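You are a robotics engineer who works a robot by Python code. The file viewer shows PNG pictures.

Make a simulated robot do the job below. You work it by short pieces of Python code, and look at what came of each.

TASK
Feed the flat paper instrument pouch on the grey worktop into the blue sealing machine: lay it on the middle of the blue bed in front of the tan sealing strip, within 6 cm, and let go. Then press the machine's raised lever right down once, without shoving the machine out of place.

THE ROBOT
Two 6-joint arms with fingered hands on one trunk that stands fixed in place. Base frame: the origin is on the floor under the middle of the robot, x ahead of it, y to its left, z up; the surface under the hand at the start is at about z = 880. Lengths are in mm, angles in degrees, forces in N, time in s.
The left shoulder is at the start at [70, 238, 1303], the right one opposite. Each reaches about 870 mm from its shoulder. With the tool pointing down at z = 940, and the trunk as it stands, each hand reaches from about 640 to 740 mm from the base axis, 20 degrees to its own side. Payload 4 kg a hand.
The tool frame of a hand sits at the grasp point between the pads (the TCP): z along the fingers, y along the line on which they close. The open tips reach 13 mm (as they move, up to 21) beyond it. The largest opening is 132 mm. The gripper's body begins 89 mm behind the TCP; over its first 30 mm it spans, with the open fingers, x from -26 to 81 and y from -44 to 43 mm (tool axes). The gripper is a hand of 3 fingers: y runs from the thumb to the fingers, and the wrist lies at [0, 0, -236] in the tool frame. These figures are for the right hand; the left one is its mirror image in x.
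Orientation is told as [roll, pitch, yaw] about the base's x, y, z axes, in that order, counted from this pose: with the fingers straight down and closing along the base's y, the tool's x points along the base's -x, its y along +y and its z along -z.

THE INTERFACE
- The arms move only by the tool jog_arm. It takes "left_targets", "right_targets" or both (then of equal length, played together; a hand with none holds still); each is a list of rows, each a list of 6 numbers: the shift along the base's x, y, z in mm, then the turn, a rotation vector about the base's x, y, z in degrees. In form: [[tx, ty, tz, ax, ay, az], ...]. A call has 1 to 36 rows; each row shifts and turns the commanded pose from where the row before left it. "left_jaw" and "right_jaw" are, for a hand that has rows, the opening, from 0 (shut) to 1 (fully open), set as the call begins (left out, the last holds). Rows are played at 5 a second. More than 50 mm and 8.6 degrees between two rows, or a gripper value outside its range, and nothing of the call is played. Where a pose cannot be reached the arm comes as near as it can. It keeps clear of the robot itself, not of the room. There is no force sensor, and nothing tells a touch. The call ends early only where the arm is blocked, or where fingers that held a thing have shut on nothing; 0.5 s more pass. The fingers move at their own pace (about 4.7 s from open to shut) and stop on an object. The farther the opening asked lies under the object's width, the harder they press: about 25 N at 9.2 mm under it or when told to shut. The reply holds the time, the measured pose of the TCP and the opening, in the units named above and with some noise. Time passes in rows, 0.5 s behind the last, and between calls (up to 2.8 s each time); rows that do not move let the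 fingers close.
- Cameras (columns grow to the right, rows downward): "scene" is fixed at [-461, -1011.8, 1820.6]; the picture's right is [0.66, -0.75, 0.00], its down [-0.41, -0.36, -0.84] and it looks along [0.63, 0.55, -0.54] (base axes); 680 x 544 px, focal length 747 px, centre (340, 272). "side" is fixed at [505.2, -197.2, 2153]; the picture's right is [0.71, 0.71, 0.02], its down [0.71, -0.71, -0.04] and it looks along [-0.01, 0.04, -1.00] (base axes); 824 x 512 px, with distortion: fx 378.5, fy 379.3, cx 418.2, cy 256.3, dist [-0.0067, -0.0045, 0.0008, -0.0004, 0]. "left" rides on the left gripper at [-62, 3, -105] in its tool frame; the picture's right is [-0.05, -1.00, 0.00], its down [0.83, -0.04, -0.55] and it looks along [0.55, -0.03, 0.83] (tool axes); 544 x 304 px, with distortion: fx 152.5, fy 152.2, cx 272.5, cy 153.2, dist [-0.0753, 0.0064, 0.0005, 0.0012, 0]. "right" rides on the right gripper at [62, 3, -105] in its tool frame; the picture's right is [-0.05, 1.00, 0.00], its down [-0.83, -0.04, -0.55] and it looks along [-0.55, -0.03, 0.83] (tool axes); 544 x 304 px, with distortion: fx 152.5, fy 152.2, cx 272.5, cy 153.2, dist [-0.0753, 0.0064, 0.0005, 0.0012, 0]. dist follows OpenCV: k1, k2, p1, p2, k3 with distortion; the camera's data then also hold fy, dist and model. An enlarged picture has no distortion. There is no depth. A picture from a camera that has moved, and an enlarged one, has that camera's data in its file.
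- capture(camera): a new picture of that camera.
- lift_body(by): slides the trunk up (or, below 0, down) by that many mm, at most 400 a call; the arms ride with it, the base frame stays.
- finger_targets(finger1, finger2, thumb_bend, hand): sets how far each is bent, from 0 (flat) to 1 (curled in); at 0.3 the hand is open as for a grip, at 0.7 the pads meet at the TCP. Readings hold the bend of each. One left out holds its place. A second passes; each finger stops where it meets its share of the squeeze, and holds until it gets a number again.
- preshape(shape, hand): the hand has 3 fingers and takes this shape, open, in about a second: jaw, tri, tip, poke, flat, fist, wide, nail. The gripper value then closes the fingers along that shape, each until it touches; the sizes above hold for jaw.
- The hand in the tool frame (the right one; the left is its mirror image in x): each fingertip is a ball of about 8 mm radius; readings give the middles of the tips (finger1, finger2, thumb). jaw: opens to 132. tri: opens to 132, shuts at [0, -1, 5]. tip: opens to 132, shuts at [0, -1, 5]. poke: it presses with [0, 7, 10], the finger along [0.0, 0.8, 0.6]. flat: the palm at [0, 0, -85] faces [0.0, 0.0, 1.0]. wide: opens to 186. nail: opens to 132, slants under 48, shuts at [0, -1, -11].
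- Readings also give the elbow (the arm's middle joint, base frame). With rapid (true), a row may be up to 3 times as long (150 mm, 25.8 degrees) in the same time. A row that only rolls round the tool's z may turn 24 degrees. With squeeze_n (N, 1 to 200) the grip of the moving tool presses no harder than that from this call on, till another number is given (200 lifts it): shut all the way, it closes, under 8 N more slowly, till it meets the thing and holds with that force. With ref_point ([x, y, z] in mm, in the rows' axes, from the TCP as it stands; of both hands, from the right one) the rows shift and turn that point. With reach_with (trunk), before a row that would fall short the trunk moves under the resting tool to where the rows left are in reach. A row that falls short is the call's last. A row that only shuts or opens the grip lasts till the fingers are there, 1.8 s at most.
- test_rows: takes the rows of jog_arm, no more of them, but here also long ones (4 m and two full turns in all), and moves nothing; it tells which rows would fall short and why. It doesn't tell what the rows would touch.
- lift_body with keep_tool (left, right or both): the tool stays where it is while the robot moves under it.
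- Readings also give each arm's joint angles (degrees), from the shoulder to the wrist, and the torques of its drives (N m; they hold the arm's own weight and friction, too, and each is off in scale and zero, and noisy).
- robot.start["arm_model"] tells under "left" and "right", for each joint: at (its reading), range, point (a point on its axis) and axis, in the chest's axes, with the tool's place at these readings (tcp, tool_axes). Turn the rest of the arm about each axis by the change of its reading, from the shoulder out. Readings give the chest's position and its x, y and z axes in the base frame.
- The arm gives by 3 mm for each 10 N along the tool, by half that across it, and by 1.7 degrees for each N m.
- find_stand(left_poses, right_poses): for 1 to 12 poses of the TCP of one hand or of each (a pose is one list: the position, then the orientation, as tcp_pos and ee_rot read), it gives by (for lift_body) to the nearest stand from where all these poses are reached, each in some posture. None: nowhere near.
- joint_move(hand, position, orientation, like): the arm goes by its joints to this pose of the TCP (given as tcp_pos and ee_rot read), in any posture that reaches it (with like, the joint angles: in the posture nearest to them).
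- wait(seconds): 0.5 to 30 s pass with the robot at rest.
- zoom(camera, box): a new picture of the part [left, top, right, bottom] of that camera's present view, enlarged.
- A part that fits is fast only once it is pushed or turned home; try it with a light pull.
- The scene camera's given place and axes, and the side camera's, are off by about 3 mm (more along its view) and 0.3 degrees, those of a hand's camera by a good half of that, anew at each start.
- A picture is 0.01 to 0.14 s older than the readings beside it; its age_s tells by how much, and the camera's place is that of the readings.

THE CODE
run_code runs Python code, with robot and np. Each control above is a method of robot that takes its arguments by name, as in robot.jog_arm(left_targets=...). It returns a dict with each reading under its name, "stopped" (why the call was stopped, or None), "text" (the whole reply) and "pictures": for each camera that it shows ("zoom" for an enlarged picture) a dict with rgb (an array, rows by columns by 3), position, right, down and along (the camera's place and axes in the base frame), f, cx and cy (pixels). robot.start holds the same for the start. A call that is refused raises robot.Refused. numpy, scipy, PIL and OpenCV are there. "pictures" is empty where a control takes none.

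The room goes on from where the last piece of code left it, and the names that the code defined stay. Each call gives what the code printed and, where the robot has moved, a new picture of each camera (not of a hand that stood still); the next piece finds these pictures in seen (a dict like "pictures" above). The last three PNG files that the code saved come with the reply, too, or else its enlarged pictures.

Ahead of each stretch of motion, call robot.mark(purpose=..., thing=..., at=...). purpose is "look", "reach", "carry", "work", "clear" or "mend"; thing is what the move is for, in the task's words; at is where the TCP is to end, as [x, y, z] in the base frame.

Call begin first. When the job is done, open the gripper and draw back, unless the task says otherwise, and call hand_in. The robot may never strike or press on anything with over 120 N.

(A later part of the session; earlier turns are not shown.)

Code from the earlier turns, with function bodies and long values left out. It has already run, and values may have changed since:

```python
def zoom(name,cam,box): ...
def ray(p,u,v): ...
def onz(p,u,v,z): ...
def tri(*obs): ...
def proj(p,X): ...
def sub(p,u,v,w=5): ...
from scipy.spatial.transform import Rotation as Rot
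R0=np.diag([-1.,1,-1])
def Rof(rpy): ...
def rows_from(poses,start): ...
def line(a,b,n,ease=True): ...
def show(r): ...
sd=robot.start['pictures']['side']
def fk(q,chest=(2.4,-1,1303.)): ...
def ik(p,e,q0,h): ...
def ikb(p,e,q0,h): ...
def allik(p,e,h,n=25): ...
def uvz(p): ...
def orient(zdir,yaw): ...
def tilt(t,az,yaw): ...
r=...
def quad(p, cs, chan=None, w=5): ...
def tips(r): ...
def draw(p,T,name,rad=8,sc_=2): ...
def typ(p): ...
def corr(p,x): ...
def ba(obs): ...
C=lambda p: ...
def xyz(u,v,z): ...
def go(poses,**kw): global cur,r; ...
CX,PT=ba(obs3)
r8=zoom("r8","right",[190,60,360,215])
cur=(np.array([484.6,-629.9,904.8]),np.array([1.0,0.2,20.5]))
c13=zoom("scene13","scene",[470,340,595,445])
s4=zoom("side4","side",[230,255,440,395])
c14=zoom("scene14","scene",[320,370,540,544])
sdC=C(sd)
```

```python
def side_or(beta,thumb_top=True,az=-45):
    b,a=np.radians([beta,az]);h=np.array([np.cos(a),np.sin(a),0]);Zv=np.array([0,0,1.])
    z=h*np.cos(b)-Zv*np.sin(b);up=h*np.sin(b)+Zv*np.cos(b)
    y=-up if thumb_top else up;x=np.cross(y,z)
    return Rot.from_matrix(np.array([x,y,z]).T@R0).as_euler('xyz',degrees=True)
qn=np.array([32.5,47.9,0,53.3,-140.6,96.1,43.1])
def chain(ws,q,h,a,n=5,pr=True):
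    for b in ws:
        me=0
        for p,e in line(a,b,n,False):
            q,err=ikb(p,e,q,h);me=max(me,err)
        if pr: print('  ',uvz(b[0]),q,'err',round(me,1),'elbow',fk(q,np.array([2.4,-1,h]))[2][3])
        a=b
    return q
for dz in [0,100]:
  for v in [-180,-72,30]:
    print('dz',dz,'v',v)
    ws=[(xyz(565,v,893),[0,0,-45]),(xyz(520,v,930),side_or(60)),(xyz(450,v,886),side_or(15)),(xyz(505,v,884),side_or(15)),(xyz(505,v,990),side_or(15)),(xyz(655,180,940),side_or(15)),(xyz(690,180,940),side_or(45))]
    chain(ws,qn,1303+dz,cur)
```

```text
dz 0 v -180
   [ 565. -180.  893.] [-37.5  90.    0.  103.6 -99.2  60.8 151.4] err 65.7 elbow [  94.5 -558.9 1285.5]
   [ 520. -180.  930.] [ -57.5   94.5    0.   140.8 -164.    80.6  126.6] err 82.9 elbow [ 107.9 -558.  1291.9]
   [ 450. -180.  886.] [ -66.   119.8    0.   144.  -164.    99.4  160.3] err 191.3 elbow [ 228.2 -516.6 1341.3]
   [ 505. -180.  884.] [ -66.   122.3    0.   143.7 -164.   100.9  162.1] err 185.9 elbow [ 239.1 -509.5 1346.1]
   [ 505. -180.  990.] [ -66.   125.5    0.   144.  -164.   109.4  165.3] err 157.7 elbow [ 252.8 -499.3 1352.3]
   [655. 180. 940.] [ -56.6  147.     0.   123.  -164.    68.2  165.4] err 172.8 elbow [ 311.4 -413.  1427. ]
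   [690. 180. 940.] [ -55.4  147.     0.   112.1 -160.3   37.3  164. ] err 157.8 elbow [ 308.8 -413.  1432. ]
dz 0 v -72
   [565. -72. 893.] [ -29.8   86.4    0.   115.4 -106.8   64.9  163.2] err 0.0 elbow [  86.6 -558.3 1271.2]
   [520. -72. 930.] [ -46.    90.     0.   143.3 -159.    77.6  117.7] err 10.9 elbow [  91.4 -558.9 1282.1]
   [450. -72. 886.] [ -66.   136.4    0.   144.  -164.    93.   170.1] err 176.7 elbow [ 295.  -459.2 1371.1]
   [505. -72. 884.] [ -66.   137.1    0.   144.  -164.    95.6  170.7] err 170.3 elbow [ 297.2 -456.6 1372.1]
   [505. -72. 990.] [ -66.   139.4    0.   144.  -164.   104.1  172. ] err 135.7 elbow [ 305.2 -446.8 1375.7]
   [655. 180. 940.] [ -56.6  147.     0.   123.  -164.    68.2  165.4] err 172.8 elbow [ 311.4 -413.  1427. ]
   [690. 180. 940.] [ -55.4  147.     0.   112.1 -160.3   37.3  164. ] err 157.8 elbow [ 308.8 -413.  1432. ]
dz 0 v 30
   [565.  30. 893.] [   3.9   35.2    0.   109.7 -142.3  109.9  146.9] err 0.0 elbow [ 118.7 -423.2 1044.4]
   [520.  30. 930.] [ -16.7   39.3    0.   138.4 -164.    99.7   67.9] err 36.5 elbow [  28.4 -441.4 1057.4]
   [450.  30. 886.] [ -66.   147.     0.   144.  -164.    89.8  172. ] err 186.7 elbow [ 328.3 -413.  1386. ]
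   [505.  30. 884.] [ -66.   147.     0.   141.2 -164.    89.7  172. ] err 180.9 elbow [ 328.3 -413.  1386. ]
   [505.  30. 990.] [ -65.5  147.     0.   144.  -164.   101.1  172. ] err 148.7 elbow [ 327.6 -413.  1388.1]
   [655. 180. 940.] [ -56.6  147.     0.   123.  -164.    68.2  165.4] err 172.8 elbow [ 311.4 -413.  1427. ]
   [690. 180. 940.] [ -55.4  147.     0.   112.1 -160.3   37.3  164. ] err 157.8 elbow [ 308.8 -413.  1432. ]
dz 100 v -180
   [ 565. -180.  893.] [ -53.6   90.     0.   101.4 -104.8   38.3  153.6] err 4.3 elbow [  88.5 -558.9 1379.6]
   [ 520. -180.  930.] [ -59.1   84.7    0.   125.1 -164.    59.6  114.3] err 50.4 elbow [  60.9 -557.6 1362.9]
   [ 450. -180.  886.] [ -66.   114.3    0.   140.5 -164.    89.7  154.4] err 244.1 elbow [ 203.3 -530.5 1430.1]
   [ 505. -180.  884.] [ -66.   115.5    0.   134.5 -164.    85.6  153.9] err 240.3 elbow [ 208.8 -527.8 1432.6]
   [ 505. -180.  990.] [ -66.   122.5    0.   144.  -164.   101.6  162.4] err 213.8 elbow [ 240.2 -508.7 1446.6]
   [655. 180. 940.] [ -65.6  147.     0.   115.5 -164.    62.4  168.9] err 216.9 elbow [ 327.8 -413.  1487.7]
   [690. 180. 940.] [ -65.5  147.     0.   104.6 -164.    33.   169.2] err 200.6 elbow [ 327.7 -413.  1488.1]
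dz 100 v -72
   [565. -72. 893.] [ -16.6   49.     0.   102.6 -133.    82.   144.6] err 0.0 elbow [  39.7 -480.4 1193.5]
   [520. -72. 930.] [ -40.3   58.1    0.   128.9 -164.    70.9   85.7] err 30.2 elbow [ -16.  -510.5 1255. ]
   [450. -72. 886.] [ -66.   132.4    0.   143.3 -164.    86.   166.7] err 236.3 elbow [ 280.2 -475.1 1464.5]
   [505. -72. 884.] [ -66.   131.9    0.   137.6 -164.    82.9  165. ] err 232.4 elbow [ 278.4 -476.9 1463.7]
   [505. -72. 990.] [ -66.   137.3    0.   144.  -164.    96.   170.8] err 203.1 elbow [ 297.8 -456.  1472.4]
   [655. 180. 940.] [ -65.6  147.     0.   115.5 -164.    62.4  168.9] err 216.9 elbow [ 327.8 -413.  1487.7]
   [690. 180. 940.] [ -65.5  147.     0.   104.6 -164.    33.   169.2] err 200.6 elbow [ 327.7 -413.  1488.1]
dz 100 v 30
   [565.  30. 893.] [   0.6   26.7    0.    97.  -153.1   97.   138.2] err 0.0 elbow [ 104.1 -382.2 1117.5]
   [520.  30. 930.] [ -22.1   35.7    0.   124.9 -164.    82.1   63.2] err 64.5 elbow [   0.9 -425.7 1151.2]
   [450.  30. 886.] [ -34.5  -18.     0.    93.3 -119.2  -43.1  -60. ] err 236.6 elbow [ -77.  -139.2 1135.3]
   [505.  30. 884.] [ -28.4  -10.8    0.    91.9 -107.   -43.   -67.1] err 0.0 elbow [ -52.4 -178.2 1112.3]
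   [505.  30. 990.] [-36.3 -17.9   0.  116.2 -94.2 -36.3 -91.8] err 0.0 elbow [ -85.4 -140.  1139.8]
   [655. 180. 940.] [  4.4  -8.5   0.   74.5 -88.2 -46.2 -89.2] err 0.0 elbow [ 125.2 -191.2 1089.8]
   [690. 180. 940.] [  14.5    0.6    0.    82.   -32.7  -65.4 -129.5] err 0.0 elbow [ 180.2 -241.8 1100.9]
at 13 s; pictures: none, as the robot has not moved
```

```python
def Rtool(e): return Rof(e).as_matrix()@R0
def in_tool_plane(p,u,v,x,pose):
    o,d=ray(C(p),u,v);R=Rtool(pose[1]);o=R.T@(o-pose[0]);d=R.T@d
    return o+d*(x-o[0])/d[0]
for n,c,x in [('f k1',(198,274),23),('f k2',(225,353),22),('f tip',(270,382),12),('t k1',(468,323),13),('t k2',(390,367),11),('t tip',(351,381),0),('t nail',(355,410),0)]:
    print(n,in_tool_plane(c13,*c,x,cur))
print('handles',[uvz(tri((C(s4),*a),(C(c14),*b))[0]) for a,b in [((449,80),(166,196)),((508,80),(157,129))]])
print('edge side',uvz(onz(C(s4),300,95,880)),uvz(onz(C(s4),700,95,880)),'scene',uvz(onz(C(c14),176,25,880)),uvz(onz(C(c14),256,540,880)))
q8=quad(r8,[(331,81),(197,89),(233,283),(318,280)],w=3)
for z in [884,886]:
    X=np.array([onz(C(r8),*c,z) for c in q8]);d=X[2]+X[3]-X[0]-X[1];print(X.mean(0),np.degrees(np.arctan2(d[1],d[0])),[round(np.linalg.norm(X[i]-X[(i+1)%4]),1) for i in range(4)])
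print(onz(C(c13),213,440,886.3),onz(C(c13),382,483,886.3),PT['lA'],PT['lB'])
for dz in [0,60]:
  for v in [-30,0]:
    print('dz',dz,'v',v)
    qa=chain([(xyz(680,(v-70)/2,893),[0,0,10]),(xyz(565,v,893),[0,0,-45]),(xyz(555,v,950),[0,0,-45])],qn,1303+dz,cur)
    a=(xyz(430,v,920),side_or(15,False))
    qb,err=ikb(*a,[-35,-10,0,110,-100,-40,100],1303+dz);print('  pre',qb,err)
    chain([(xyz(455,v,886),side_or(15,False)),(xyz(505,v,884),side_or(15,False)),(xyz(505,v,970),side_or(15,False)),(xyz(655,180,935),side_or(15,False)),(xyz(690,180,940),side_or(50,False)),(xyz(680,180,1120),side_or(50,False)),(xyz(790,180,1110),side_or(60,False)),(xyz(750,180,990),side_or(60,False))],qb,1303+dz,a)
```

```text
f k1 [ 23.   44.  -45.2]
f k2 [ 22.   30.6 -13.6]
f tip [12.  14.6  2.9]
t k1 [ 13.  -42.8 -45.3]
t k2 [ 11.  -22.1 -16.5]
t tip [  0.  -10.9   3.8]
t nail [  0.  -14.3  16.1]
handles [array([524.5, -18. , 784.2]), array([524.6,  40.2, 785.5])]
edge side [ 534.3 -137.1  880. ] [534.9 229.  880. ] scene [534.9  31.8 880. ] [ 533.5 -343.3  880. ]
[ 521.2 -616.6  884. ] 20.377568435037205 [np.float64(58.2), np.float64(129.8), np.float64(58.1), np.float64(130.0)]
[ 519.8 -617.1  886. ] 20.37756843503722 [np.float64(57.3), np.float64(127.7), np.float64(57.2), np.float64(128.0)]
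[ 446.9 -613.2  886.3] [ 466.9 -666.   886.3] [ 447.6 -613.8  886.2] [ 467.2 -666.9  886.1]
dz 0 v -30
   [680. -50. 893.] [   8.6   50.5    0.    88.3 -129.6   97.6   78.7] err 0.0 elbow [ 130.8 -485.9 1106.8]
   [565. -30. 893.] [  -8.9   55.6    0.   113.7 -125.1   94.8  154.5] err 0.0 elbow [  72.4 -502.8 1120. ]
   [555. -30. 950.] [ -10.4   70.6    0.   120.6 -111.8   90.7  163.7] err 0.0 elbow [  81.1 -540.9 1193.8]
  pre [ -56.4  -23.     0.   127.  -111.2  -28.5  107.3] 13.559941717272382
   [455. -30. 886.] [ -50.   -17.8    0.   120.5 -105.3  -34.1  104.2] err 8.2 elbow [-143.6 -140.3 1084.2]
   [505. -30. 884.] [-43.   -6.4   0.  119.1 -87.9 -40.4  94. ] err 0.0 elbow [-124.2 -202.7 1049.9]
   [505. -30. 970.] [-46.8 -11.    0.  136.3 -74.6 -39.2  72.5] err 0.0 elbow [-138.  -177.4 1066.1]
   [655. 180. 935.] [  2.  -11.3   0.   94.3 -75.  -48.7  67.2] err 0.0 elbow [ 112.2 -175.7  990.6]
   [690. 180. 940.] [ 20.2   2.6   0.   95.  -24.5 -85.2  40.1] err 0.0 elbow [ 209.7 -253.1 1013.6]
   [ 680.  180. 1120.] [  37.     1.7    0.   106.1  -27.1 -110.2   27.2] err 0.0 elbow [ 287.9 -247.9 1066.2]
   [ 790.  180. 1110.] [  53.3   14.6    0.    74.3   -8.3 -103.5   31.4] err 0.0 elbow [ 337.7 -319.1 1142.8]
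   [750. 180. 990.] [ 36.8  11.8   0.   81.3  -9.3 -95.2  37.1] err 0.0 elbow [ 282.9 -303.8 1070.5]
dz 0 v 0
   [680. -35. 893.] [  11.2   47.3    0.    87.7 -133.    99.7   78.3] err 0.0 elbow [ 142.5 -474.1 1096.4]
   [565.  -0. 893.] [  -1.7   44.4    0.   112.  -133.9  103.9  150.6] err 0.0 elbow [  94.  -462.5 1073.7]
   [555.  -0. 950.] [   0.3   52.2    0.   118.8 -124.1  107.5  158.5] err 0.0 elbow [ 102.  -491.6 1107.2]
  pre [ -52.4  -23.     0.   124.6 -110.8  -28.   105.3] 29.686326538476443
   [455.   0. 886.] [ -46.7  -23.     0.   118.6 -109.5  -32.2  103.2] err 24.2 elbow [-123.4 -113.2 1079.3]
   [505.   0. 884.] [-39.4 -12.2   0.  117.3 -91.2 -38.2  91.3] err 0.0 elbow [-104.8 -170.7 1042.4]
   [505.   0. 970.] [-43.  -20.5   0.  134.2 -78.  -33.7  67.5] err 0.0 elbow [-111.8 -126.3 1063.3]
   [655. 180. 935.] [  2.  -11.3   0.   94.3 -75.  -48.7  67.2] err 0.0 elbow [ 112.2 -175.7  990.6]
   [690. 180. 940.] [ 20.2   2.6   0.   95.  -24.5 -85.2  40.1] err 0.0 elbow [ 209.7 -253.1 1013.6]
   [ 680.  180. 1120.] [  37.     1.7    0.   106.1  -27.1 -110.2   27.2] err 0.0 elbow [ 287.9 -247.9 1066.2]
   [ 790.  180. 1110.] [  53.3   14.6    0.    74.3   -8.3 -103.5   31.4] err 0.0 elbow [ 337.7 -319.1 1142.8]
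   [750. 180. 990.] [ 36.8  11.8   0.   81.3  -9.3 -95.2  37.1] err 0.0 elbow [ 282.9 -303.8 1070.5]
dz 60 v -30
   [680. -50. 893.] [   8.2   44.2    0.    81.1 -136.4   91.9   73.8] err 0.0 elbow [ 133.5 -461.8 1140.4]
   [565. -30. 893.] [  -9.1   44.9    0.   106.8 -135.7   92.9  146.8] err 0.0 elbow [  64.5 -464.6 1134.6]
   [555. -30. 950.] [ -10.5   55.6    0.   115.4 -125.5   94.2  155.8] err 0.0 elbow [  67.3 -503.  1180.3]
  pre [ -51.   -20.3    0.   114.8 -117.   -35.2  116. ] 4.799376662295653e-13
   [455. -30. 886.] [ -44.5  -12.8    0.   107.1 -110.1  -39.8  115.3] err 0.0 elbow [-126.5 -167.2 1119.3]
   [505. -30. 884.] [-38.6  -4.7   0.  105.7 -96.7 -41.8 107.6] err 0.0 elbow [-104.7 -212.2 1094.9]
   [505. -30. 970.] [-44.5  -7.4   0.  124.5 -84.  -40.   87.8] err 0.0 elbow [-130.3 -196.9 1115.5]
   [655. 180. 935.] [  2.9  -9.4   0.   82.6 -82.8 -46.7  81.6] err 0.0 elbow [ 116.9 -186.  1049.3]
   [690. 180. 940.] [ 17.4   2.3   0.   87.7 -25.5 -76.2  44.5] err 0.0 elbow [ 195.5 -251.5 1067.1]
   [ 680.  180. 1120.] [  29.7    1.6    0.   105.   -26.1 -102.7   31.4] err 0.0 elbow [ 255.6 -247.6 1100.2]
   [ 790.  180. 1110.] [ 47.3  14.4   0.   73.6  -7.6 -97.2  33.8] err 0.0 elbow [ 319.3 -318.4 1175.3]
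   [750. 180. 990.] [ 33.   11.    0.   76.3  -9.9 -86.7  39.4] err 0.0 elbow [ 267.6 -299.6 1116.4]
dz 60 v 0
   [680. -35. 893.] [  10.5   41.6    0.    80.5 -139.1   93.4   73.7] err 0.0 elbow [ 143.9 -451.3 1133.5]
   [565.  -0. 893.] [  -3.5   37.     0.   105.  -142.6   98.5  144.1] err 0.0 elbow [  85.  -431.2 1106.2]
   [555.  -0. 950.] [  -3.2   44.     0.   113.6 -134.4  103.7  151.7] err 0.0 elbow [  87.9 -461.1 1131.8]
  pre [ -47.6  -23.     0.   112.6 -119.6  -34.4  115.2] 7.20965701929022
   [455.   0. 886.] [ -41.3  -17.1    0.   105.4 -113.2  -38.9  113.7] err 1.4 elbow [-108.8 -144.2 1113.5]
   [505.   0. 884.] [-35.3  -9.    0.  104.  -99.4 -40.9 105.4] err 0.0 elbow [ -87.2 -188.3 1087.6]
   [505.   0. 970.] [-40.8 -14.1   0.  122.6 -87.5 -37.   84.7] err 0.0 elbow [-109.5 -160.4 1108.5]
   [655. 180. 935.] [  2.9  -9.4   0.   82.6 -82.8 -46.7  81.6] err 0.0 elbow [ 116.9 -186.  1049.3]
   [690. 180. 940.] [ 17.4   2.3   0.   87.7 -25.5 -76.2  44.5] err 0.0 elbow [ 195.5 -251.5 1067.1]
   [ 680.  180. 1120.] [  29.7    1.6    0.   105.   -26.1 -102.7   31.4] err 0.0 elbow [ 255.6 -247.6 1100.2]
   [ 790.  180. 1110.] [ 47.3  14.4   0.   73.6  -7.6 -97.2  33.8] err 0.0 elbow [ 319.3 -318.4 1175.3]
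   [750. 180. 990.] [ 33.   11.    0.   76.3  -9.9 -86.7  39.4] err 0.0 elbow [ 267.6 -299.6 1116.4]
at 13 s; pictures: none, as the robot has not moved
```

```python
AZ=-30;dpo=np.array([np.cos(np.radians(AZ)),np.sin(np.radians(AZ)),0])
HP=np.array([[12,50,6],[-12,50,6],[0,-50,4],[12,62,-48],[-12,62,-48],[0,-62,-48],[75,3,-100],[0,0,-236]])
for v in [0,25]:
    pe=xyz(558.5,v,893)
    e1=(pe+8*dpo,[0,0,AZ]);e2=(pe-15*dpo+[0,0,45],[0,-10,AZ])
    qa=chain([e1,e2],qn,1303,cur)
    pin=pe-57*dpo+[0,0,-9]
    a=(pin-55*dpo+[0,0,25],side_or(15,False,AZ))
    qb,err=ikb(*a,[-35,-10,0,110,-100,-40,100],1303);print('  pre',qb,err)
    chain([(pin-40*dpo,a[1]),(pin,a[1]),(pin+[0,0,90],a[1])],qb,1303,a)
    for s in np.linspace(0,1,11):
        p,R,pp=fk(qa*(1-s)+qb*s);H=np.array([uvz(p+R@h) for h in HP]);k=H[:,2].argmin()
        print('    ',round(s,1),uvz(p),'lowest',H[k],'wrist',pp[5],'elbow',pp[3])
    print(robot.find_stand(right_poses=[[float(x) for x in list(p)+list(e)] for p,e in [e1,e2,a,(pin,a[1]),(pin+[0,0,90],a[1]),(xyz(655,180,935),side_or(15,False))]])['text'])
    print(robot.test_rows(right_targets=rows_from([([524,-615,893],[1,0,20]),e1,e2],cur))['text'])
```

```text
[566.2   2.1 893. ] [  -1.1   43.7    0.   111.6 -134.5  104.4  135.2] err 0.0 elbow [  96.3 -459.7 1071.2]
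   [544.   -3.9 938. ] [ -11.5   59.4    0.   128.2 -130.2   94.1  151.6] err 0.0 elbow [  67.8 -514.4 1137.9]
  pre [ -58.1   -5.2    0.   127.5 -100.9  -25.9  106.3] 8.107581765834864e-13
   [464.8 -25.1 884. ] [-53.6  -2.    0.  121.9 -99.8 -28.1 107.8] err 0.0 elbow [-169.  -227.4 1089. ]
   [503.4 -14.8 884. ] [-47.6   4.3   0.  120.6 -85.9 -31.1  98.1] err 0.0 elbow [-144.9 -262.3 1065.8]
   [503.4 -14.8 974. ] [-52.6   7.7   0.  138.8 -65.5 -36.9  76.3] err 0.0 elbow [-163.4 -281.6 1086.8]
     0.0 [544.   -3.9 938. ] lowest [520.7  41.6 930. ] wrist [ 346.3 -366.9 1170.7] elbow [  67.8 -514.4 1137.9]
     0.1 [496.5  45.6 908. ] lowest [512.1   0.8 891.7] wrist [ 330.9 -357.8 1135.1] elbow [  46.1 -494.3 1109.9]
     0.2 [453.4  90.4 896.3] lowest [467.7  51.  868.8] wrist [ 311.9 -347.1 1102.2] elbow [  20.7 -471.  1086.7]
     0.3 [421.3 127.5 899.3] lowest [431.9  95.  862.7] wrist [ 289.9 -335.  1072.5] elbow [  -7.4 -444.7 1069.1]
     0.4 [404.  153.8 911.4] lowest [410.  128.9 868.2] wrist [ 265.3 -321.7 1046.4] elbow [ -37.  -415.8 1057.5]
     0.5 [402.1 166.2 926.1] lowest [403.7 149.  879. ] wrist [ 238.9 -307.2 1024. ] elbow [ -67.  -384.7 1052.1]
     0.6 [412.9 162.  937.6] lowest [411.  151.6 888.6] wrist [ 211.3 -291.8 1005.6] elbow [ -96.3 -351.6 1052.8]
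     0.7 [430.6 139.7 941.9] lowest [401.8  87.2 891.3] wrist [ 183.  -275.6  991.2] elbow [-123.7 -317.2 1059.4]
     0.8 [448.   98.9 937.4] lowest [406.4  57.6 885.3] wrist [ 154.7 -258.9  980.6] elbow [-148.  -281.7 1071.4]
     0.9 [456.9  41.4 925.2] lowest [404.6  12.3 874.4] wrist [ 126.9 -241.9  973.7] elbow [-168.5 -245.7 1088.2]
     1.0 [450.3 -29.  909. ] lowest [441.5 -31.3 859.7] wrist [ 100.3 -224.8  970.2] elbow [-184.2 -209.6 1109. ]
by: 100.0
every row is in reach
right fingertips at the last pose, as now bent (base frame): [[379.0, -371.0, 932.0], [398.0, -386.0, 935.0], [378.0, -397.0, 935.0]]
   [566.2  27.1 893. ] [   3.6   36.1    0.   109.7 -141.5  109.3  132.1] err 0.0 elbow [ 117.  -427.1 1046.9]
   [544.   21.1 938. ] [  -4.    44.6    0.   126.3 -139.8  105.7  143.8] err 0.0 elbow [  84.8 -463.5 1073.9]
  pre [ -55.1  -11.6    0.   126.8 -103.1  -22.   102.8] 7.024812318221366e-11
   [464.8  -0.1 884. ] [ -50.7   -7.5    0.   121.2 -101.3  -25.1  104.1] err 0.0 elbow [-155.8 -196.6 1078.7]
   [503.4  10.2 884. ] [-44.5  -1.2   0.  119.8 -86.2 -28.4  93.1] err 0.0 elbow [-132.1 -231.9 1053.7]
   [503.4  10.2 974. ] [-48.6  -2.1   0.  137.8 -63.  -31.5  65.7] err 0.0 elbow [-149.4 -226.9 1068.9]
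     0.0 [544.   21.1 938. ] lowest [520.7  66.6 930. ] wrist [ 364.  -349.2 1170.7] elbow [  84.8 -463.5 1073.9]
     0.1 [499.8  73.8 908.5] lowest [516.8  29.4 892.6] wrist [ 349.3 -337.5 1135.1] elbow [  61.  -440.  1052.8]
     0.2 [457.4 120.8 896.9] lowest [474.1  82.1 869.8] wrist [ 330.8 -324.9 1102.4] elbow [  34.1 -414.6 1036.7]
     0.3 [424.  159.3 900.4] lowest [438.  127.6 864.1] wrist [ 309.2 -311.5 1072.8] elbow [   5.2 -387.6 1025.9]
     0.4 [404.7 186.3 913.6] lowest [414.4 162.2 870.7] wrist [ 285.  -297.4 1046.8] elbow [ -24.7 -359.  1020.8]
     0.5 [400.9 198.7 929.9] lowest [406.2 182.1 882.9] wrist [ 258.8 -282.9 1024.6] elbow [ -54.7 -329.4 1021.4]
     0.6 [410.7 194.2 943. ] lowest [412.1 184.  893.9] wrist [ 231.1 -267.9 1006.2] elbow [ -83.5 -298.8 1027.5]
     0.7 [428.4 171.  947.9] lowest [402.8 118.2 895.9] wrist [ 202.7 -252.7  991.8] elbow [-110.3 -267.7 1039. ]
     0.8 [446.5 128.8 942.8] lowest [407.2  87.  889.4] wrist [ 174.  -237.4  981. ] elbow [-134.1 -236.3 1055.2]
     0.9 [456.4  69.2 928.5] lowest [405.2  39.7 876.9] wrist [ 145.6 -222.1  973.9] elbow [-154.1 -204.9 1075.6]
     1.0 [450.3  -4.  909. ] lowest [441.5  -6.3 859.7] wrist [ 117.9 -207.1  970.2] elbow [-169.5 -173.8 1099.2]
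by: 100.0
every row is in reach
right fingertips at the last pose, as now bent (base frame): [[397.0, -353.0, 932.0], [416.0, -369.0, 935.0], [396.0, -379.0, 935.0]]
at 13 s; pictures: scene, right, side
```

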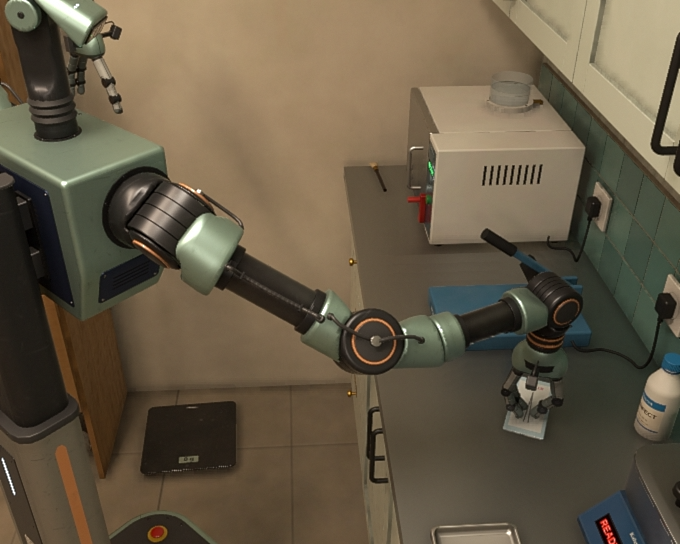

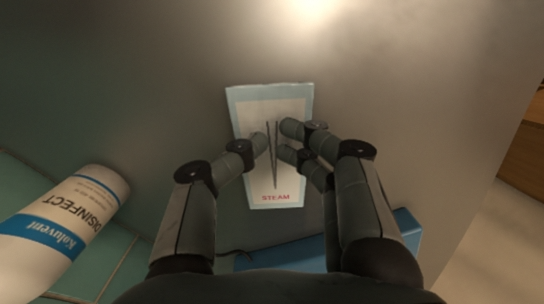

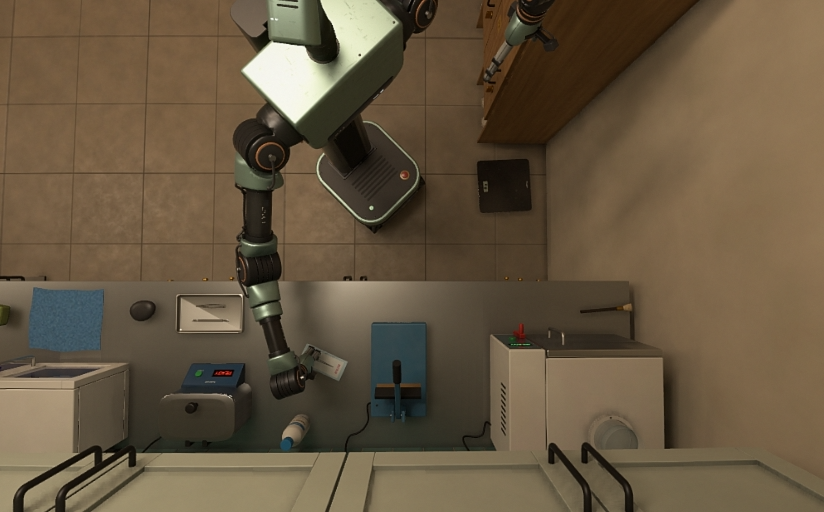

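```python
cur=(np.array([484.6,-629.9,905.5]),np.array([1.0,0.2,20.5]))
robot.mark(purpose="mend",thing="paper instrument pouch",at=[525,-615,894])
g=np.array([525.3,-614.8,895.0]);ps=[]
for i in range(1,17):
    s=min(1,i/14);s=s*s*(3-2*s);t=np.clip((i-12)/4,0,1);t=t*t*(3-2*t)
    p=cur[0]+(g-cur[0])*np.array([s,s,t]);ps.append((p,cur[1]+(np.array([0.8,0,20.4])-cur[1])*s))
go(ps,right_jaw=77/132)
r9=zoom("r9","right",[190,20,360,200])
c15=zoom("scene15","scene",[475,365,585,450])
```

```text
stopped None
time 17.6
right_tcp_pos [526.2, -614.9, 895.2]
right_ee_rot [1.1, 0.2, 20.5]
right_opening 76.9
right_bend [0.47, 0.47, 0.47]
right_fingertips [[12.1, 45.5, 4.9], [-12.1, 45.4, 4.6], [0.2, -48.0, 4.4]]
right_joint angles [44.2, 40.9, 0.0, 39.8, -151.5, 92.6, 39.3]
right_joint torques [12.05, 8.21, -0.67, 3.94, -0.09, -0.15, -0.06]
right_elbow [258.7, -446.3, 1150.9]
chest position [3.5, 0.1, 1302.1]
cmd (array([ 525.3, -614.8,  895. ]), array([ 0.8,  0. , 20.4]))
tips [[ 498.9 -576.4  891.2]
 [ 521.6 -568.1  891.4]
 [ 542.8 -659.8  889.9]]
r9 {'position': array([ 467.7, -637.3, 1001. ]), 'right': array([-0.3,  1. ,  0. ]), 'down': array([0.8, 0.2, 0.5]), 'along': array([ 0.5,  0.2, -0.8]), 'f': 240.6, 'cx': 268.1, 'cy': 230.9, 'age_s': 0.093, 'rgb': (307, 544, 3)}
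scene15 {'position': array([ -461. , -1011.8,  1820.6]), 'right': array([ 0.7, -0.8,  0. ]), 'down': array([-0.4, -0.4, -0.8]), 'along': array([ 0.6,  0.6, -0.5]), 'f': 4619.8, 'cx': -834.5, 'cy': -565.6, 'age_s': 0.118, 'rgb': (544, 680, 3)}
at 18 s; pictures: scene, right, side, r9.png, scene15.png
```

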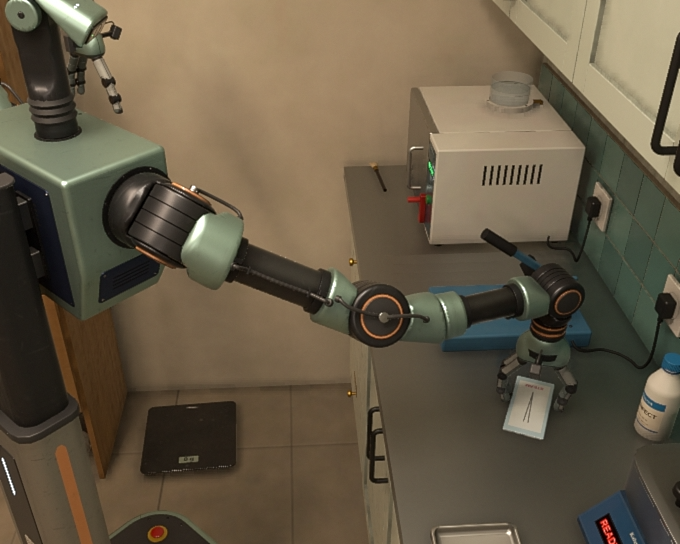

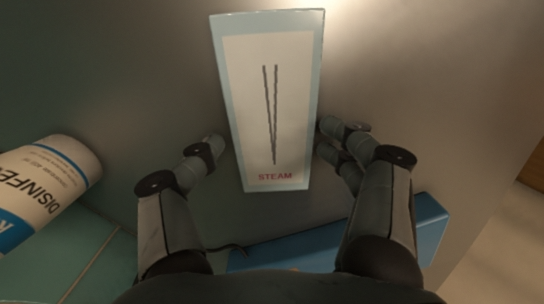

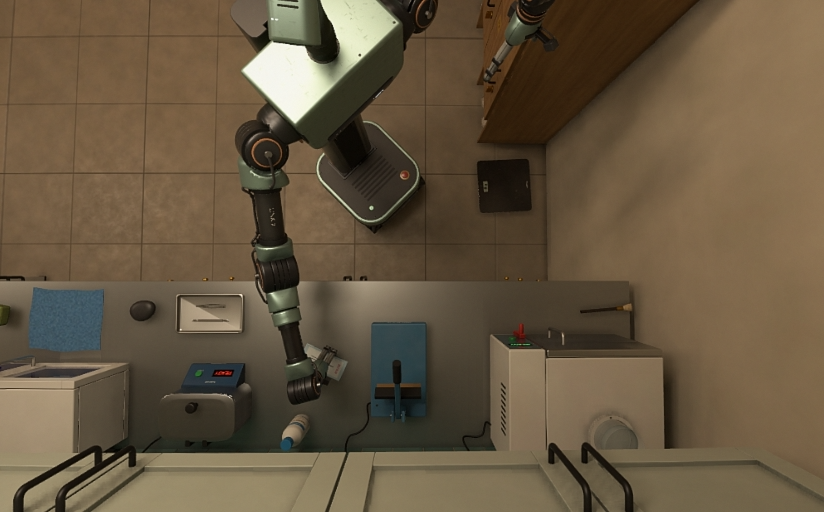

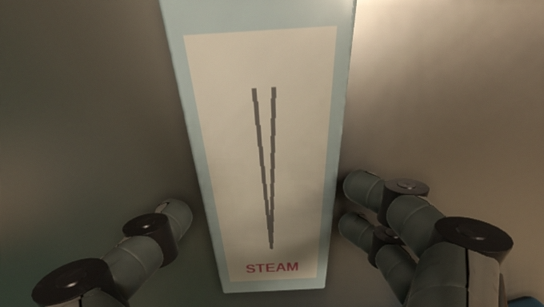

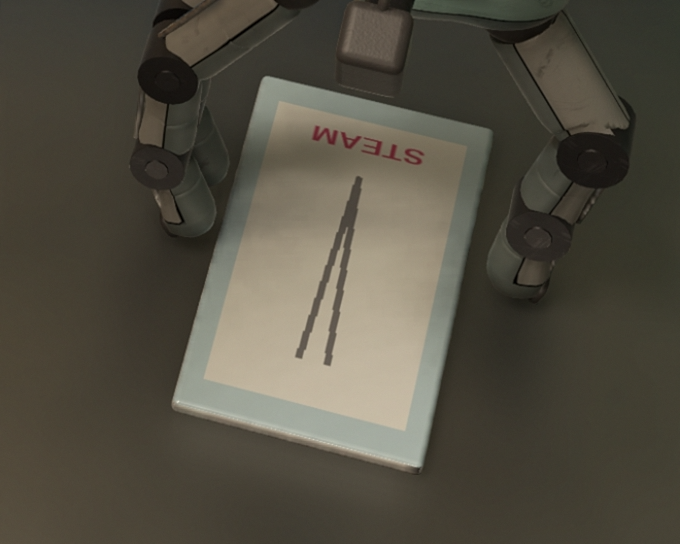

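```python
pe=xyz(558.5,0,894.2);tend=pe+9.5*dpo
robot.mark(purpose="carry",thing="paper instrument pouch",at=[float(x) for x in tend])
a=(cur[0]+[-0.3,0.8,-0.8],np.array([0.6,0,20.4]))
mid=(a[0]+(tend-a[0])*0.6,np.array([0.6,0,-2.]))
go([a,a,a,a]+line(a,mid,14),right_jaw=64.5/132,squeeze_n=4)
r10=zoom("r10","right",[190,0,360,200])
c16=zoom("scene16","scene",[390,340,540,460])
```

```text
stopped None
time 21.6
right_tcp_pos [452.4, -486.5, 894.3]
right_ee_rot [0.6, -0.1, -1.9]
right_opening 65.5
right_bend [0.5, 0.5, 0.5]
right_fingertips [[11.4, 40.8, 4.7], [-11.6, 41.3, 4.8], [-0.4, -41.9, 4.3]]
right_joint angles [9.7, 47.1, 0.0, 91.7, -132.0, 100.6, 93.3]
right_joint torques [7.52, 10.27, -0.42, 3.18, 0.11, 0.03, -0.03]
right_elbow [136.2, -472.6, 1093.9]
chest position [2.9, -1.9, 1302.4]
cmd (array([ 451.9, -485.4,  894.2]), array([ 0.6,  0. , -2. ]))
tips [[ 442.4 -445.3  890. ]
 [ 465.4 -445.6  890. ]
 [ 451.4 -528.3  889.6]]
r10 {'position': array([ 389.5, -482.2,  998.9]), 'right': array([0.1, 1. , 0. ]), 'down': array([ 0.8, -0.1,  0.6]), 'along': array([ 0.6, -0. , -0.8]), 'f': 212.2, 'cx': 268.5, 'cy': 239.9, 'age_s': 0.107, 'rgb': (307, 544, 3)}
scene16 {'position': array([ -461. , -1011.8,  1820.6]), 'right': array([ 0.7, -0.8,  0. ]), 'down': array([-0.4, -0.4, -0.8]), 'along': array([ 0.6,  0.6, -0.5]), 'f': 3387.8, 'cx': -226.7, 'cy': -308.3, 'age_s': 0.099, 'rgb': (544, 680, 3)}
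at 22 s; pictures: scene, right, side, r10.png, scene16.png
```

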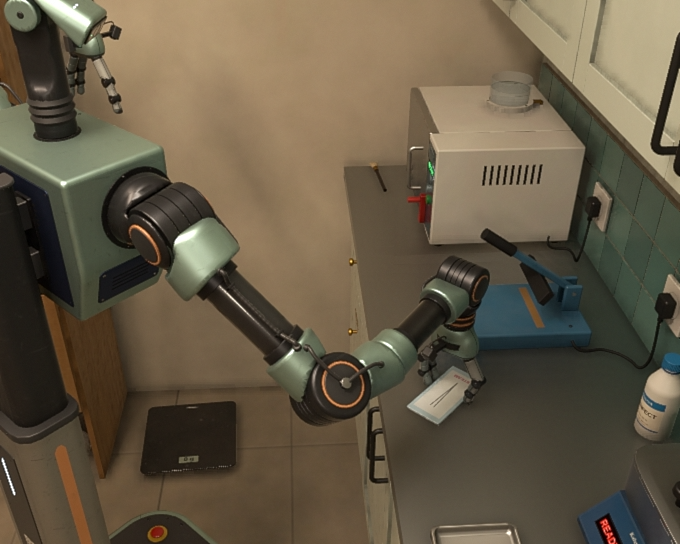

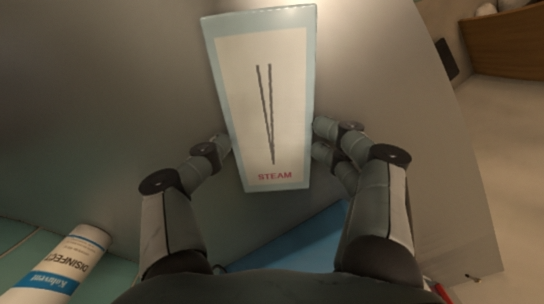

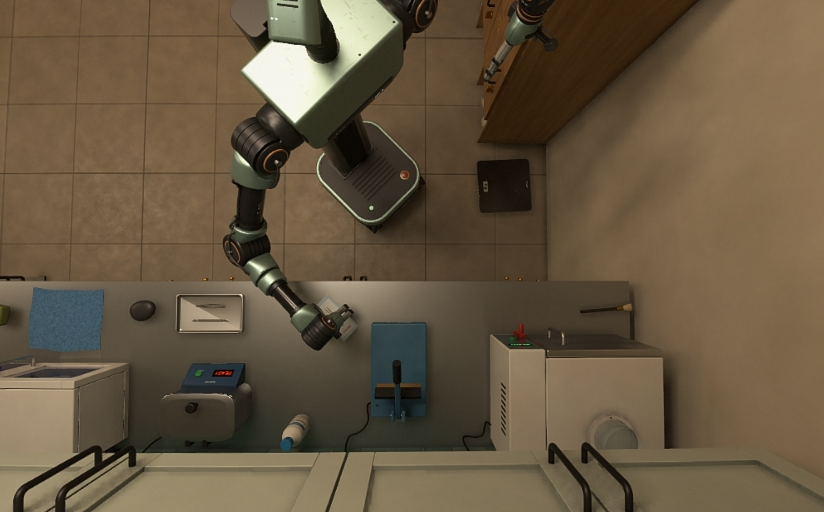

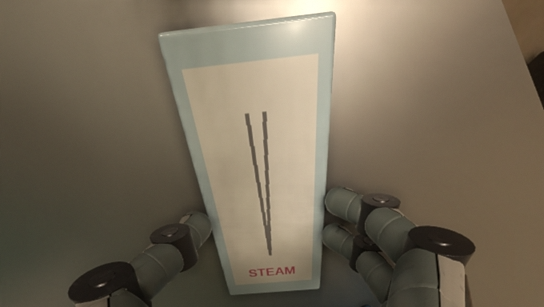

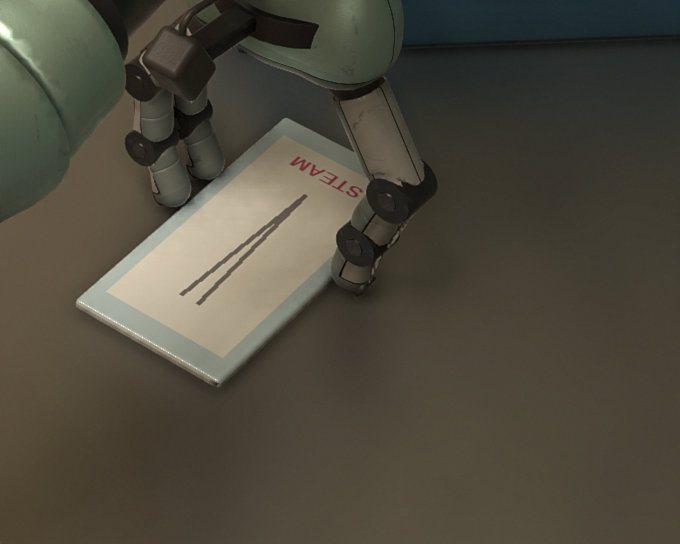

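```python
def pouch_from(p,cs,z,w=3):
    q=quad(p,cs,w=w);X=np.array([onz(C(p),*c,z) for c in q]);d=X[2]+X[3]-X[0]-X[1]
    print('centre',X.mean(0),uvz(X.mean(0)),'az',round(np.degrees(np.arctan2(d[1],d[0])),1),[round(float(np.linalg.norm(X[i]-X[(i+1)%4])),1) for i in range(4)])
    return X.mean(0),np.degrees(np.arctan2(d[1],d[0]))
pc,az=pouch_from(r10,[(319,53),(181,69),(235,286),(312,282)],886.3)
rel=Rtool(cur[1]).T@(pc-cur[0]);print(rel)
e_end=np.array([0.6,0,-32.])
tend=pe-Rtool(e_end)@rel;tend[2]=894.2;print(tend,uvz(tend))
if 4<rel[0]<15:
    robot.mark(purpose="carry",thing="paper instrument pouch",at=[float(x) for x in tend])
    go(line(cur,(tend,e_end),13))
    r11=zoom("r11","right",[170,0,380,200])
    c17=zoom("scene17","scene",[330,340,480,460])
```

```text
centre [ 442.1 -487.1  886.3] [657.1 -31.8 886.3] az 0.4 [56.1, 125.1, 55.9, 125.6]
[ 9.7 -2.1  7.9]
[ 404.2 -398.3  894.2] [567.5   4.1 894.2]
stopped None
time 24.7
right_tcp_pos [404.2, -398.1, 894.3]
right_ee_rot [0.4, -0.1, -31.9]
right_opening 65.4
right_bend [0.5, 0.5, 0.5]
right_fingertips [[11.4, 40.8, 4.7], [-11.6, 41.3, 4.8], [-0.4, -41.9, 4.3]]
right_joint angles [-0.9, 44.4, 0.0, 111.7, -133.5, 104.0, 137.5]
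right_joint torques [5.29, 8.7, -0.48, 3.26, 0.1, -0.18, 0.06]
right_elbow [93.1, -460.7, 1075.9]
chest position [2.9, -1.7, 1302.4]
cmd (array([ 404.2, -398.3,  894.2]), array([  0.6,   0. , -32. ]))
tips [[ 416.1 -357.4  889.9]
 [ 435.9 -369.1  889.8]
 [ 382.4 -433.9  889.7]]
r11 {'position': array([ 352. , -363.8, 1001. ]), 'right': array([0.6, 0.8, 0. ]), 'down': array([ 0.7, -0.5,  0.6]), 'along': array([ 0.5, -0.3, -0.8]), 'f': 208.8, 'cx': 268.8, 'cy': 240.0, 'age_s': 0.108, 'rgb': (307, 544, 3)}
scene17 {'position': array([ -461. , -1011.8,  1820.6]), 'right': array([ 0.7, -0.8,  0. ]), 'down': array([-0.4, -0.4, -0.8]), 'along': array([ 0.6,  0.6, -0.5]), 'f': 3387.8, 'cx': 45.3, 'cy': -308.3, 'age_s': 0.099, 'rgb': (544, 680, 3)}
at 25 s; pictures: scene, right, side, r11.png, scene17.png
```

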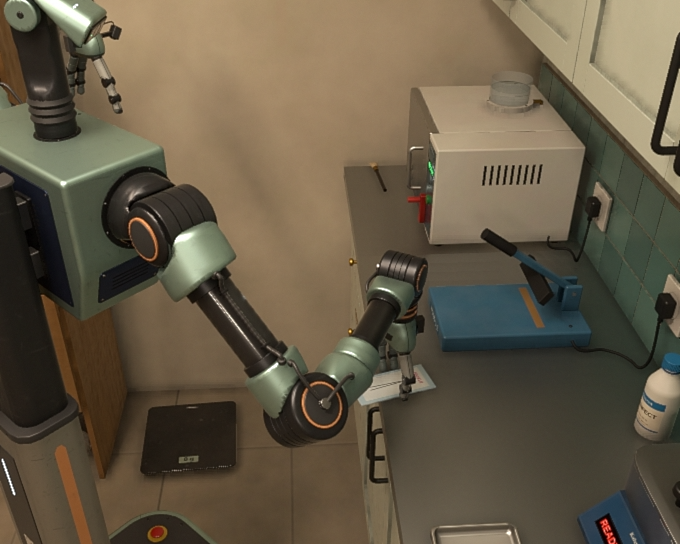

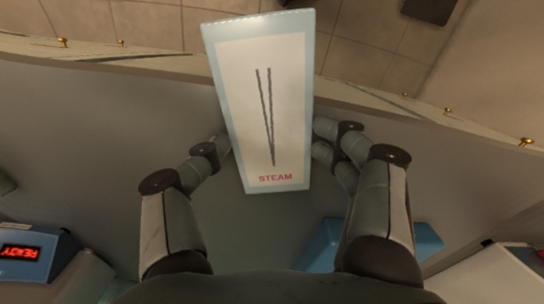

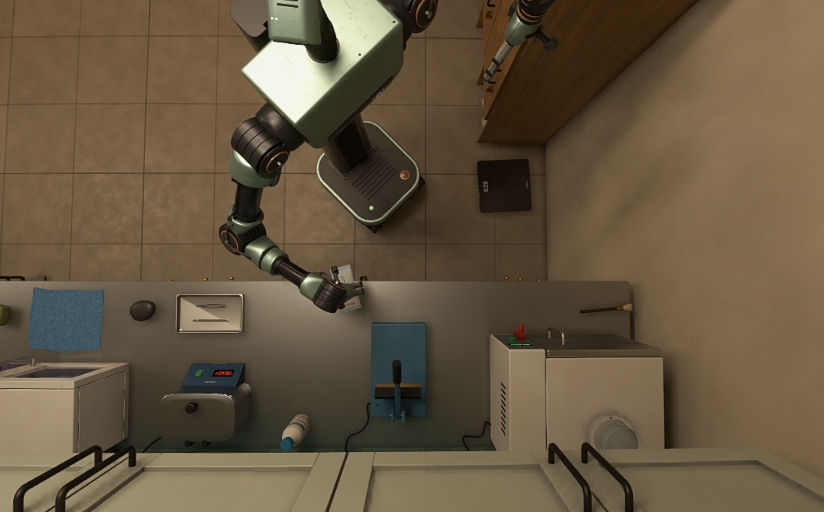

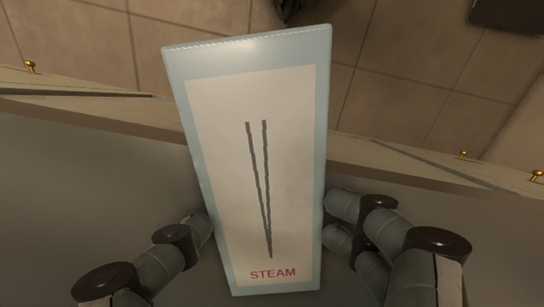

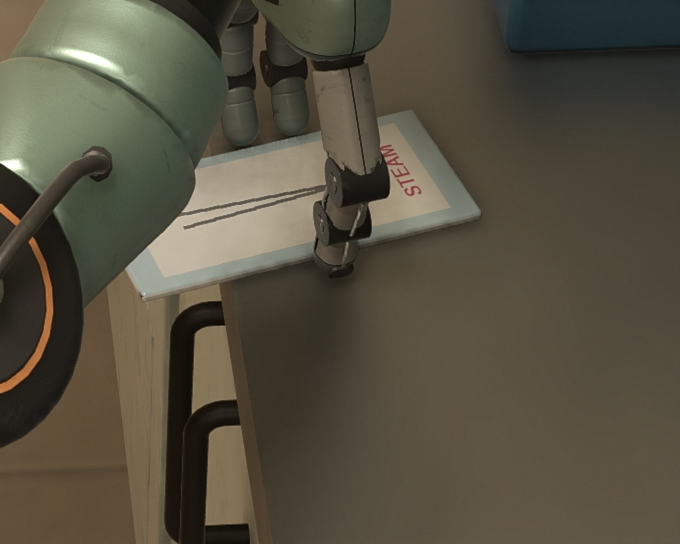

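```python
pc,az=pouch_from(r11,[(316,64),(184,81),(236,287),(312,283)],886.3)
print('edge',uvz(onz(C(r11),150,136,880)),uvz(onz(C(r11),400,184,880)))
dpo=np.array([np.cos(np.radians(az)),np.sin(np.radians(az)),0])
qn=np.array(r['right_joint angles'])
pin=pc-57*dpo;pin[2]=884
for dz in [80,100]:
  h=1303+dz
  qa,err=ikb(cur[0]+[0,0,dz],cur[1],qn,h);print(qa,err)
  for back,up,be in [(50,15,15),(45,40,20)]:
    a=(pin-back*dpo+[0,0,up],side_or(be,False,az))
    qb,err=ikb(*a,[-35,-10,0,110,-100,-40,100],h);print('  pre',a,qb,err)
    A=fk(qa,np.array([2.4,-1,h]))[0];B=a[0]
    for s in np.linspace(0,1,11):
        p,R,pp=fk(qa*(1-s)+qb*s,np.array([2.4,-1,h]));H=np.array([uvz(p+R@x) for x in HP]);k=H[:,2].argmin()
        t=np.clip((p-A)@(B-A)/((B-A)@(B-A)),0,1)
        if dz==100: print('    ',round(s,1),uvz(p),'lowest',H[k],'thumb',H[2],'dev',round(np.linalg.norm(p-A-t*(B-A))))
for e in [(pin-50*dpo+[0,0,15],side_or(15,False,az)),(pin-40*dpo,side_or(5,False,az)),(pin,side_or(5,False,az)),(pin+[0,0,70],side_or(10,False,az)),(xyz(655,180,935),side_or(15,False))]:
    print(e,robot.find_stand(right_poses=[[float(x) for x in list(e[0])+list(e[1])]])['text'],ikb(*e,qb,1403))
```

```text
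centre [ 397.6 -396.8  886.3] [561.8   0.6 886.3] az -29.1 [56.9, 127.2, 57.1, 127.6]
edge [534.9 -64.3 880. ] [535.6  77.2 880. ]
[  -0.9   43.9    0.   111.3 -133.8  104.   137.2] 3.6787921250524025e-13
  pre (array([ 304.1, -344.8,  899. ]), array([  75. ,    0. , -119.1])) [ -48.6   -1.1    0.   107.4 -115.8  -30.8  126.6] 2.1991604326523056e-13
  pre (array([ 308.5, -347.2,  924. ]), array([  70. ,    0. , -119.1])) [-51.5   0.2   0.  117.4 -92.5 -27.3 103.8] 3.7593787463322597e-13
[  -0.9   43.9    0.   111.3 -133.8  104.   137.2] 3.6787921250524025e-13
  pre (array([ 304.1, -344.8,  899. ]), array([  75. ,    0. , -119.1])) [ -46.4   -1.     0.   102.5 -119.6  -32.1  131.1] 3.2263604157638986e-12
     0.0 [567.5   4.1 994.2] lowest [567.9  55.6 988.7] thumb [578.7 -44.5 989.7] dev 0
     0.1 [545.2  49.9 958.2] lowest [555.5   3.1 943.5] thumb [555.5   3.1 943.5] dev 55
     0.2 [523.4  90.2 933.6] lowest [531.2  46.8 909.6] thumb [531.2  46.8 909.6] dev 101
     0.3 [505.5 122.1 918.7] lowest [509.5  83.6 886.9] thumb [509.5  83.6 886.9] dev 137
     0.4 [493.5 143.2 911.1] lowest [493.2 110.5 873. ] thumb [493.2 110.5 873. ] dev 161
     0.5 [487.6 151.2 907.6] lowest [483.3 125.  865.1] thumb [483.3 125.  865.1] dev 170
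     0.6 [486.5 144.3 905.8] lowest [478.9 124.7 860.2] thumb [478.9 124.7 860.2] dev 164
     0.7 [487.1 121.9 903.8] lowest [477.3 108.5 856.5] thumb [477.3 108.5 856.5] dev 142
     0.8 [485.5  84.3 901.2] lowest [474.9  76.1 852.9] thumb [474.9  76.1 852.9] dev 107
     0.9 [477.4  33.  898.9] lowest [467.3  28.7 850. ] thumb [467.3  28.7 850. ] dev 58
     1.0 [458.9 -28.7 899. ] lowest [450.1 -31.2 849.7] thumb [450.1 -31.2 849.7] dev 0
  pre (array([ 308.5, -347.2,  924. ]), array([  70. ,    0. , -119.1])) [-49.7   0.2   0.  112.9 -97.6 -27.5 109.5] 2.0427873999924667e-12
     0.0 [567.5   4.1 994.2] lowest [567.9  55.6 988.7] thumb [578.7 -44.5 989.7] dev 0
     0.1 [533.4  54.5 962.3] lowest [546.1   8.7 946.5] thumb [546.1   8.7 946.5] dev 61
     0.2 [500.5  99.7 945.2] lowest [512.   58.5 919.1] thumb [512.   58.5 919.1] dev 113
     0.3 [474.2 136.4 940.4] lowest [482.5 101.1 905.8] thumb [482.5 101.1 905.8] dev 155
     0.4 [458.  161.7 943.9] lowest [462.2 133.1 902.9] thumb [462.2 133.1 902.9] dev 183
     0.5 [453.  172.6 950.5] lowest [453.  150.8 905.4] thumb [453.  150.8 905.4] dev 194
     0.6 [457.5 167.  955.7] lowest [453.6 151.6 908.1] thumb [453.6 151.6 908.1] dev 188
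     0.7 [467.  143.5 955.8] lowest [460.2 133.3 907.2] thumb [460.2 133.3 907.2] dev 162
     0.8 [475.6 101.9 949.6] lowest [466.6  95.6 900.6] thumb [466.6  95.6 900.6] dev 120
     0.9 [476.5  43.8 937.9] lowest [465.7  39.6 889.1] thumb [465.7  39.6 889.1] dev 65
     1.0 [463.7 -27.4 924. ] lowest [450.8 -31.  875.6] thumb [450.8 -31.  875.6] dev 0
(array([ 304.1, -344.8,  899. ]), array([  75. ,    0. , -119.1])) by: 0.0 (array([ -46.4,   -1. ,    0. ,  102.5, -119.6,  -32.1,  131.1]), np.float64(3.206006524137549e-13))
(array([ 312.9, -349.6,  884. ]), array([  85. ,    0. , -119.1])) by: 0.0 (array([ -39.3,   -0.5,    0. ,   87.6, -137.1,  -44.9,  148.9]), np.float64(1.511649538699923e-12))
(array([ 347.8, -369.1,  884. ]), array([  85. ,    0. , -119.1])) by: 0.0 (array([ -34.8,    2.5,    0. ,   86.5, -131.8,  -42.4,  145.7]), np.float64(1.373510827865404e-11))
(array([ 347.8, -369.1,  954. ]), array([  80. ,    0. , -119.1])) by: 0.0 (array([ -44.1,    4.1,    0. ,  109.6, -107.8,  -32.5,  120.4]), np.float64(6.298644748418161e-13))
(array([ 590.4, -335.9,  935. ]), array([  75.,    0., -135.])) by: -500.0 (array([  4.7,  -8.4,   0. ,  73.2, -89. , -46.2,  92.2]), np.float64(2.669842055588177e-13))
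at 25 s; pictures: scene, side
```

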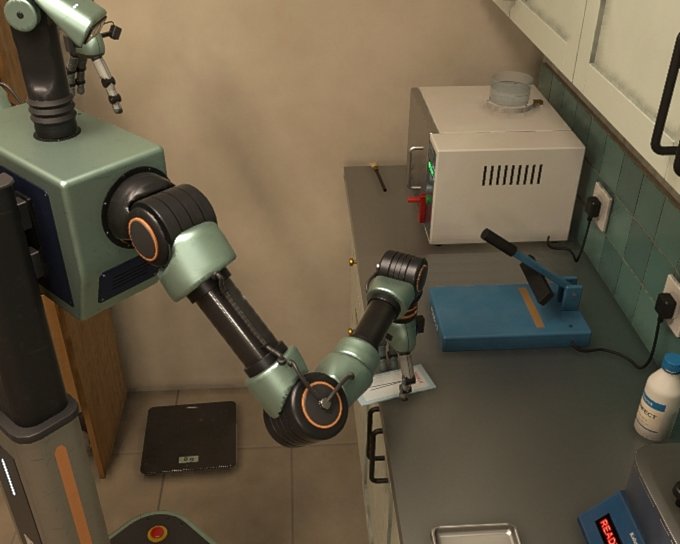

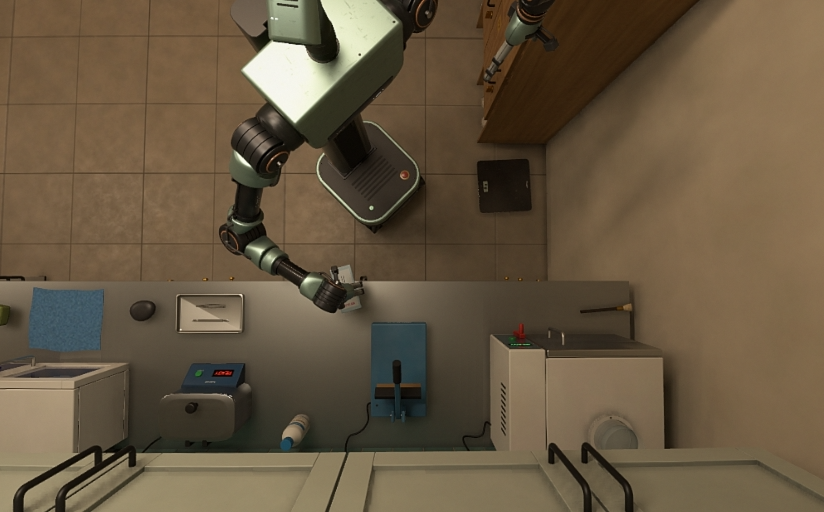

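```python
def fs(L): return robot.find_stand(right_poses=[[float(x) for x in list(e[0])+list(e[1])] for e in L])['text']
p0=(pin,side_or(8,False,az))
for a_ in [-45,-40,-35,-30]:
    for be in [15,25]:
        e=(xyz(655,180,935),side_or(be,False,a_))
        print(a_,be,fs([e]),'|',fs([p0,e]),ikb(*e,qb,1303)[0],ikb(*e,qb,1403)[0])
```

```text
-45 15 by: -500.0 | by: 100.0 [  2.  -11.3   0.   94.3 -75.  -48.7  67.2] [  4.7  -8.4   0.   73.2 -89.  -46.2  92.2]
-45 25 by: 100.0 | by: 100.0 [  4.4 -10.3   0.   98.8 -58.5 -57.   52.9] [  4.7  -7.7   0.   80.5 -68.2 -48.8  73.1]
-40 15 by: 0.0 | by: 0.0 [ -0.4  -9.2   0.   97.4 -69.3 -44.3  62.9] [  2.   -6.7   0.   76.6 -86.8 -40.6  89.8]
-40 25 by: 0.0 | by: 0.0 [  2.2  -8.1   0.  101.8 -52.4 -53.9  48.1] [  2.3  -6.    0.   83.6 -63.6 -44.4  68.4]
-35 15 by: 0.0 | by: 0.0 [ -2.6  -6.5   0.  100.1 -62.6 -40.4  58.4] [ -0.3  -4.7   0.   79.5 -83.9 -35.2  87.3]
-35 25 by: 0.0 | by: 0.0 [  0.2  -5.4   0.  104.3 -45.5 -51.3  43.4] [  0.2  -3.9   0.   86.2 -58.2 -40.1  63.4]
-30 15 by: 0.0 | by: 0.0 [ -4.4  -3.4   0.  102.3 -55.2 -37.   53.6] [ -2.3  -2.4   0.   81.9 -80.4 -29.9  84.8]
-30 25 by: 0.0 | by: 0.0 [ -1.5  -2.1   0.  106.4 -38.2 -49.1  38.8] [ -1.7  -1.5   0.   88.3 -51.8 -36.2  57.9]
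at 25 s; pictures: scene, side
```

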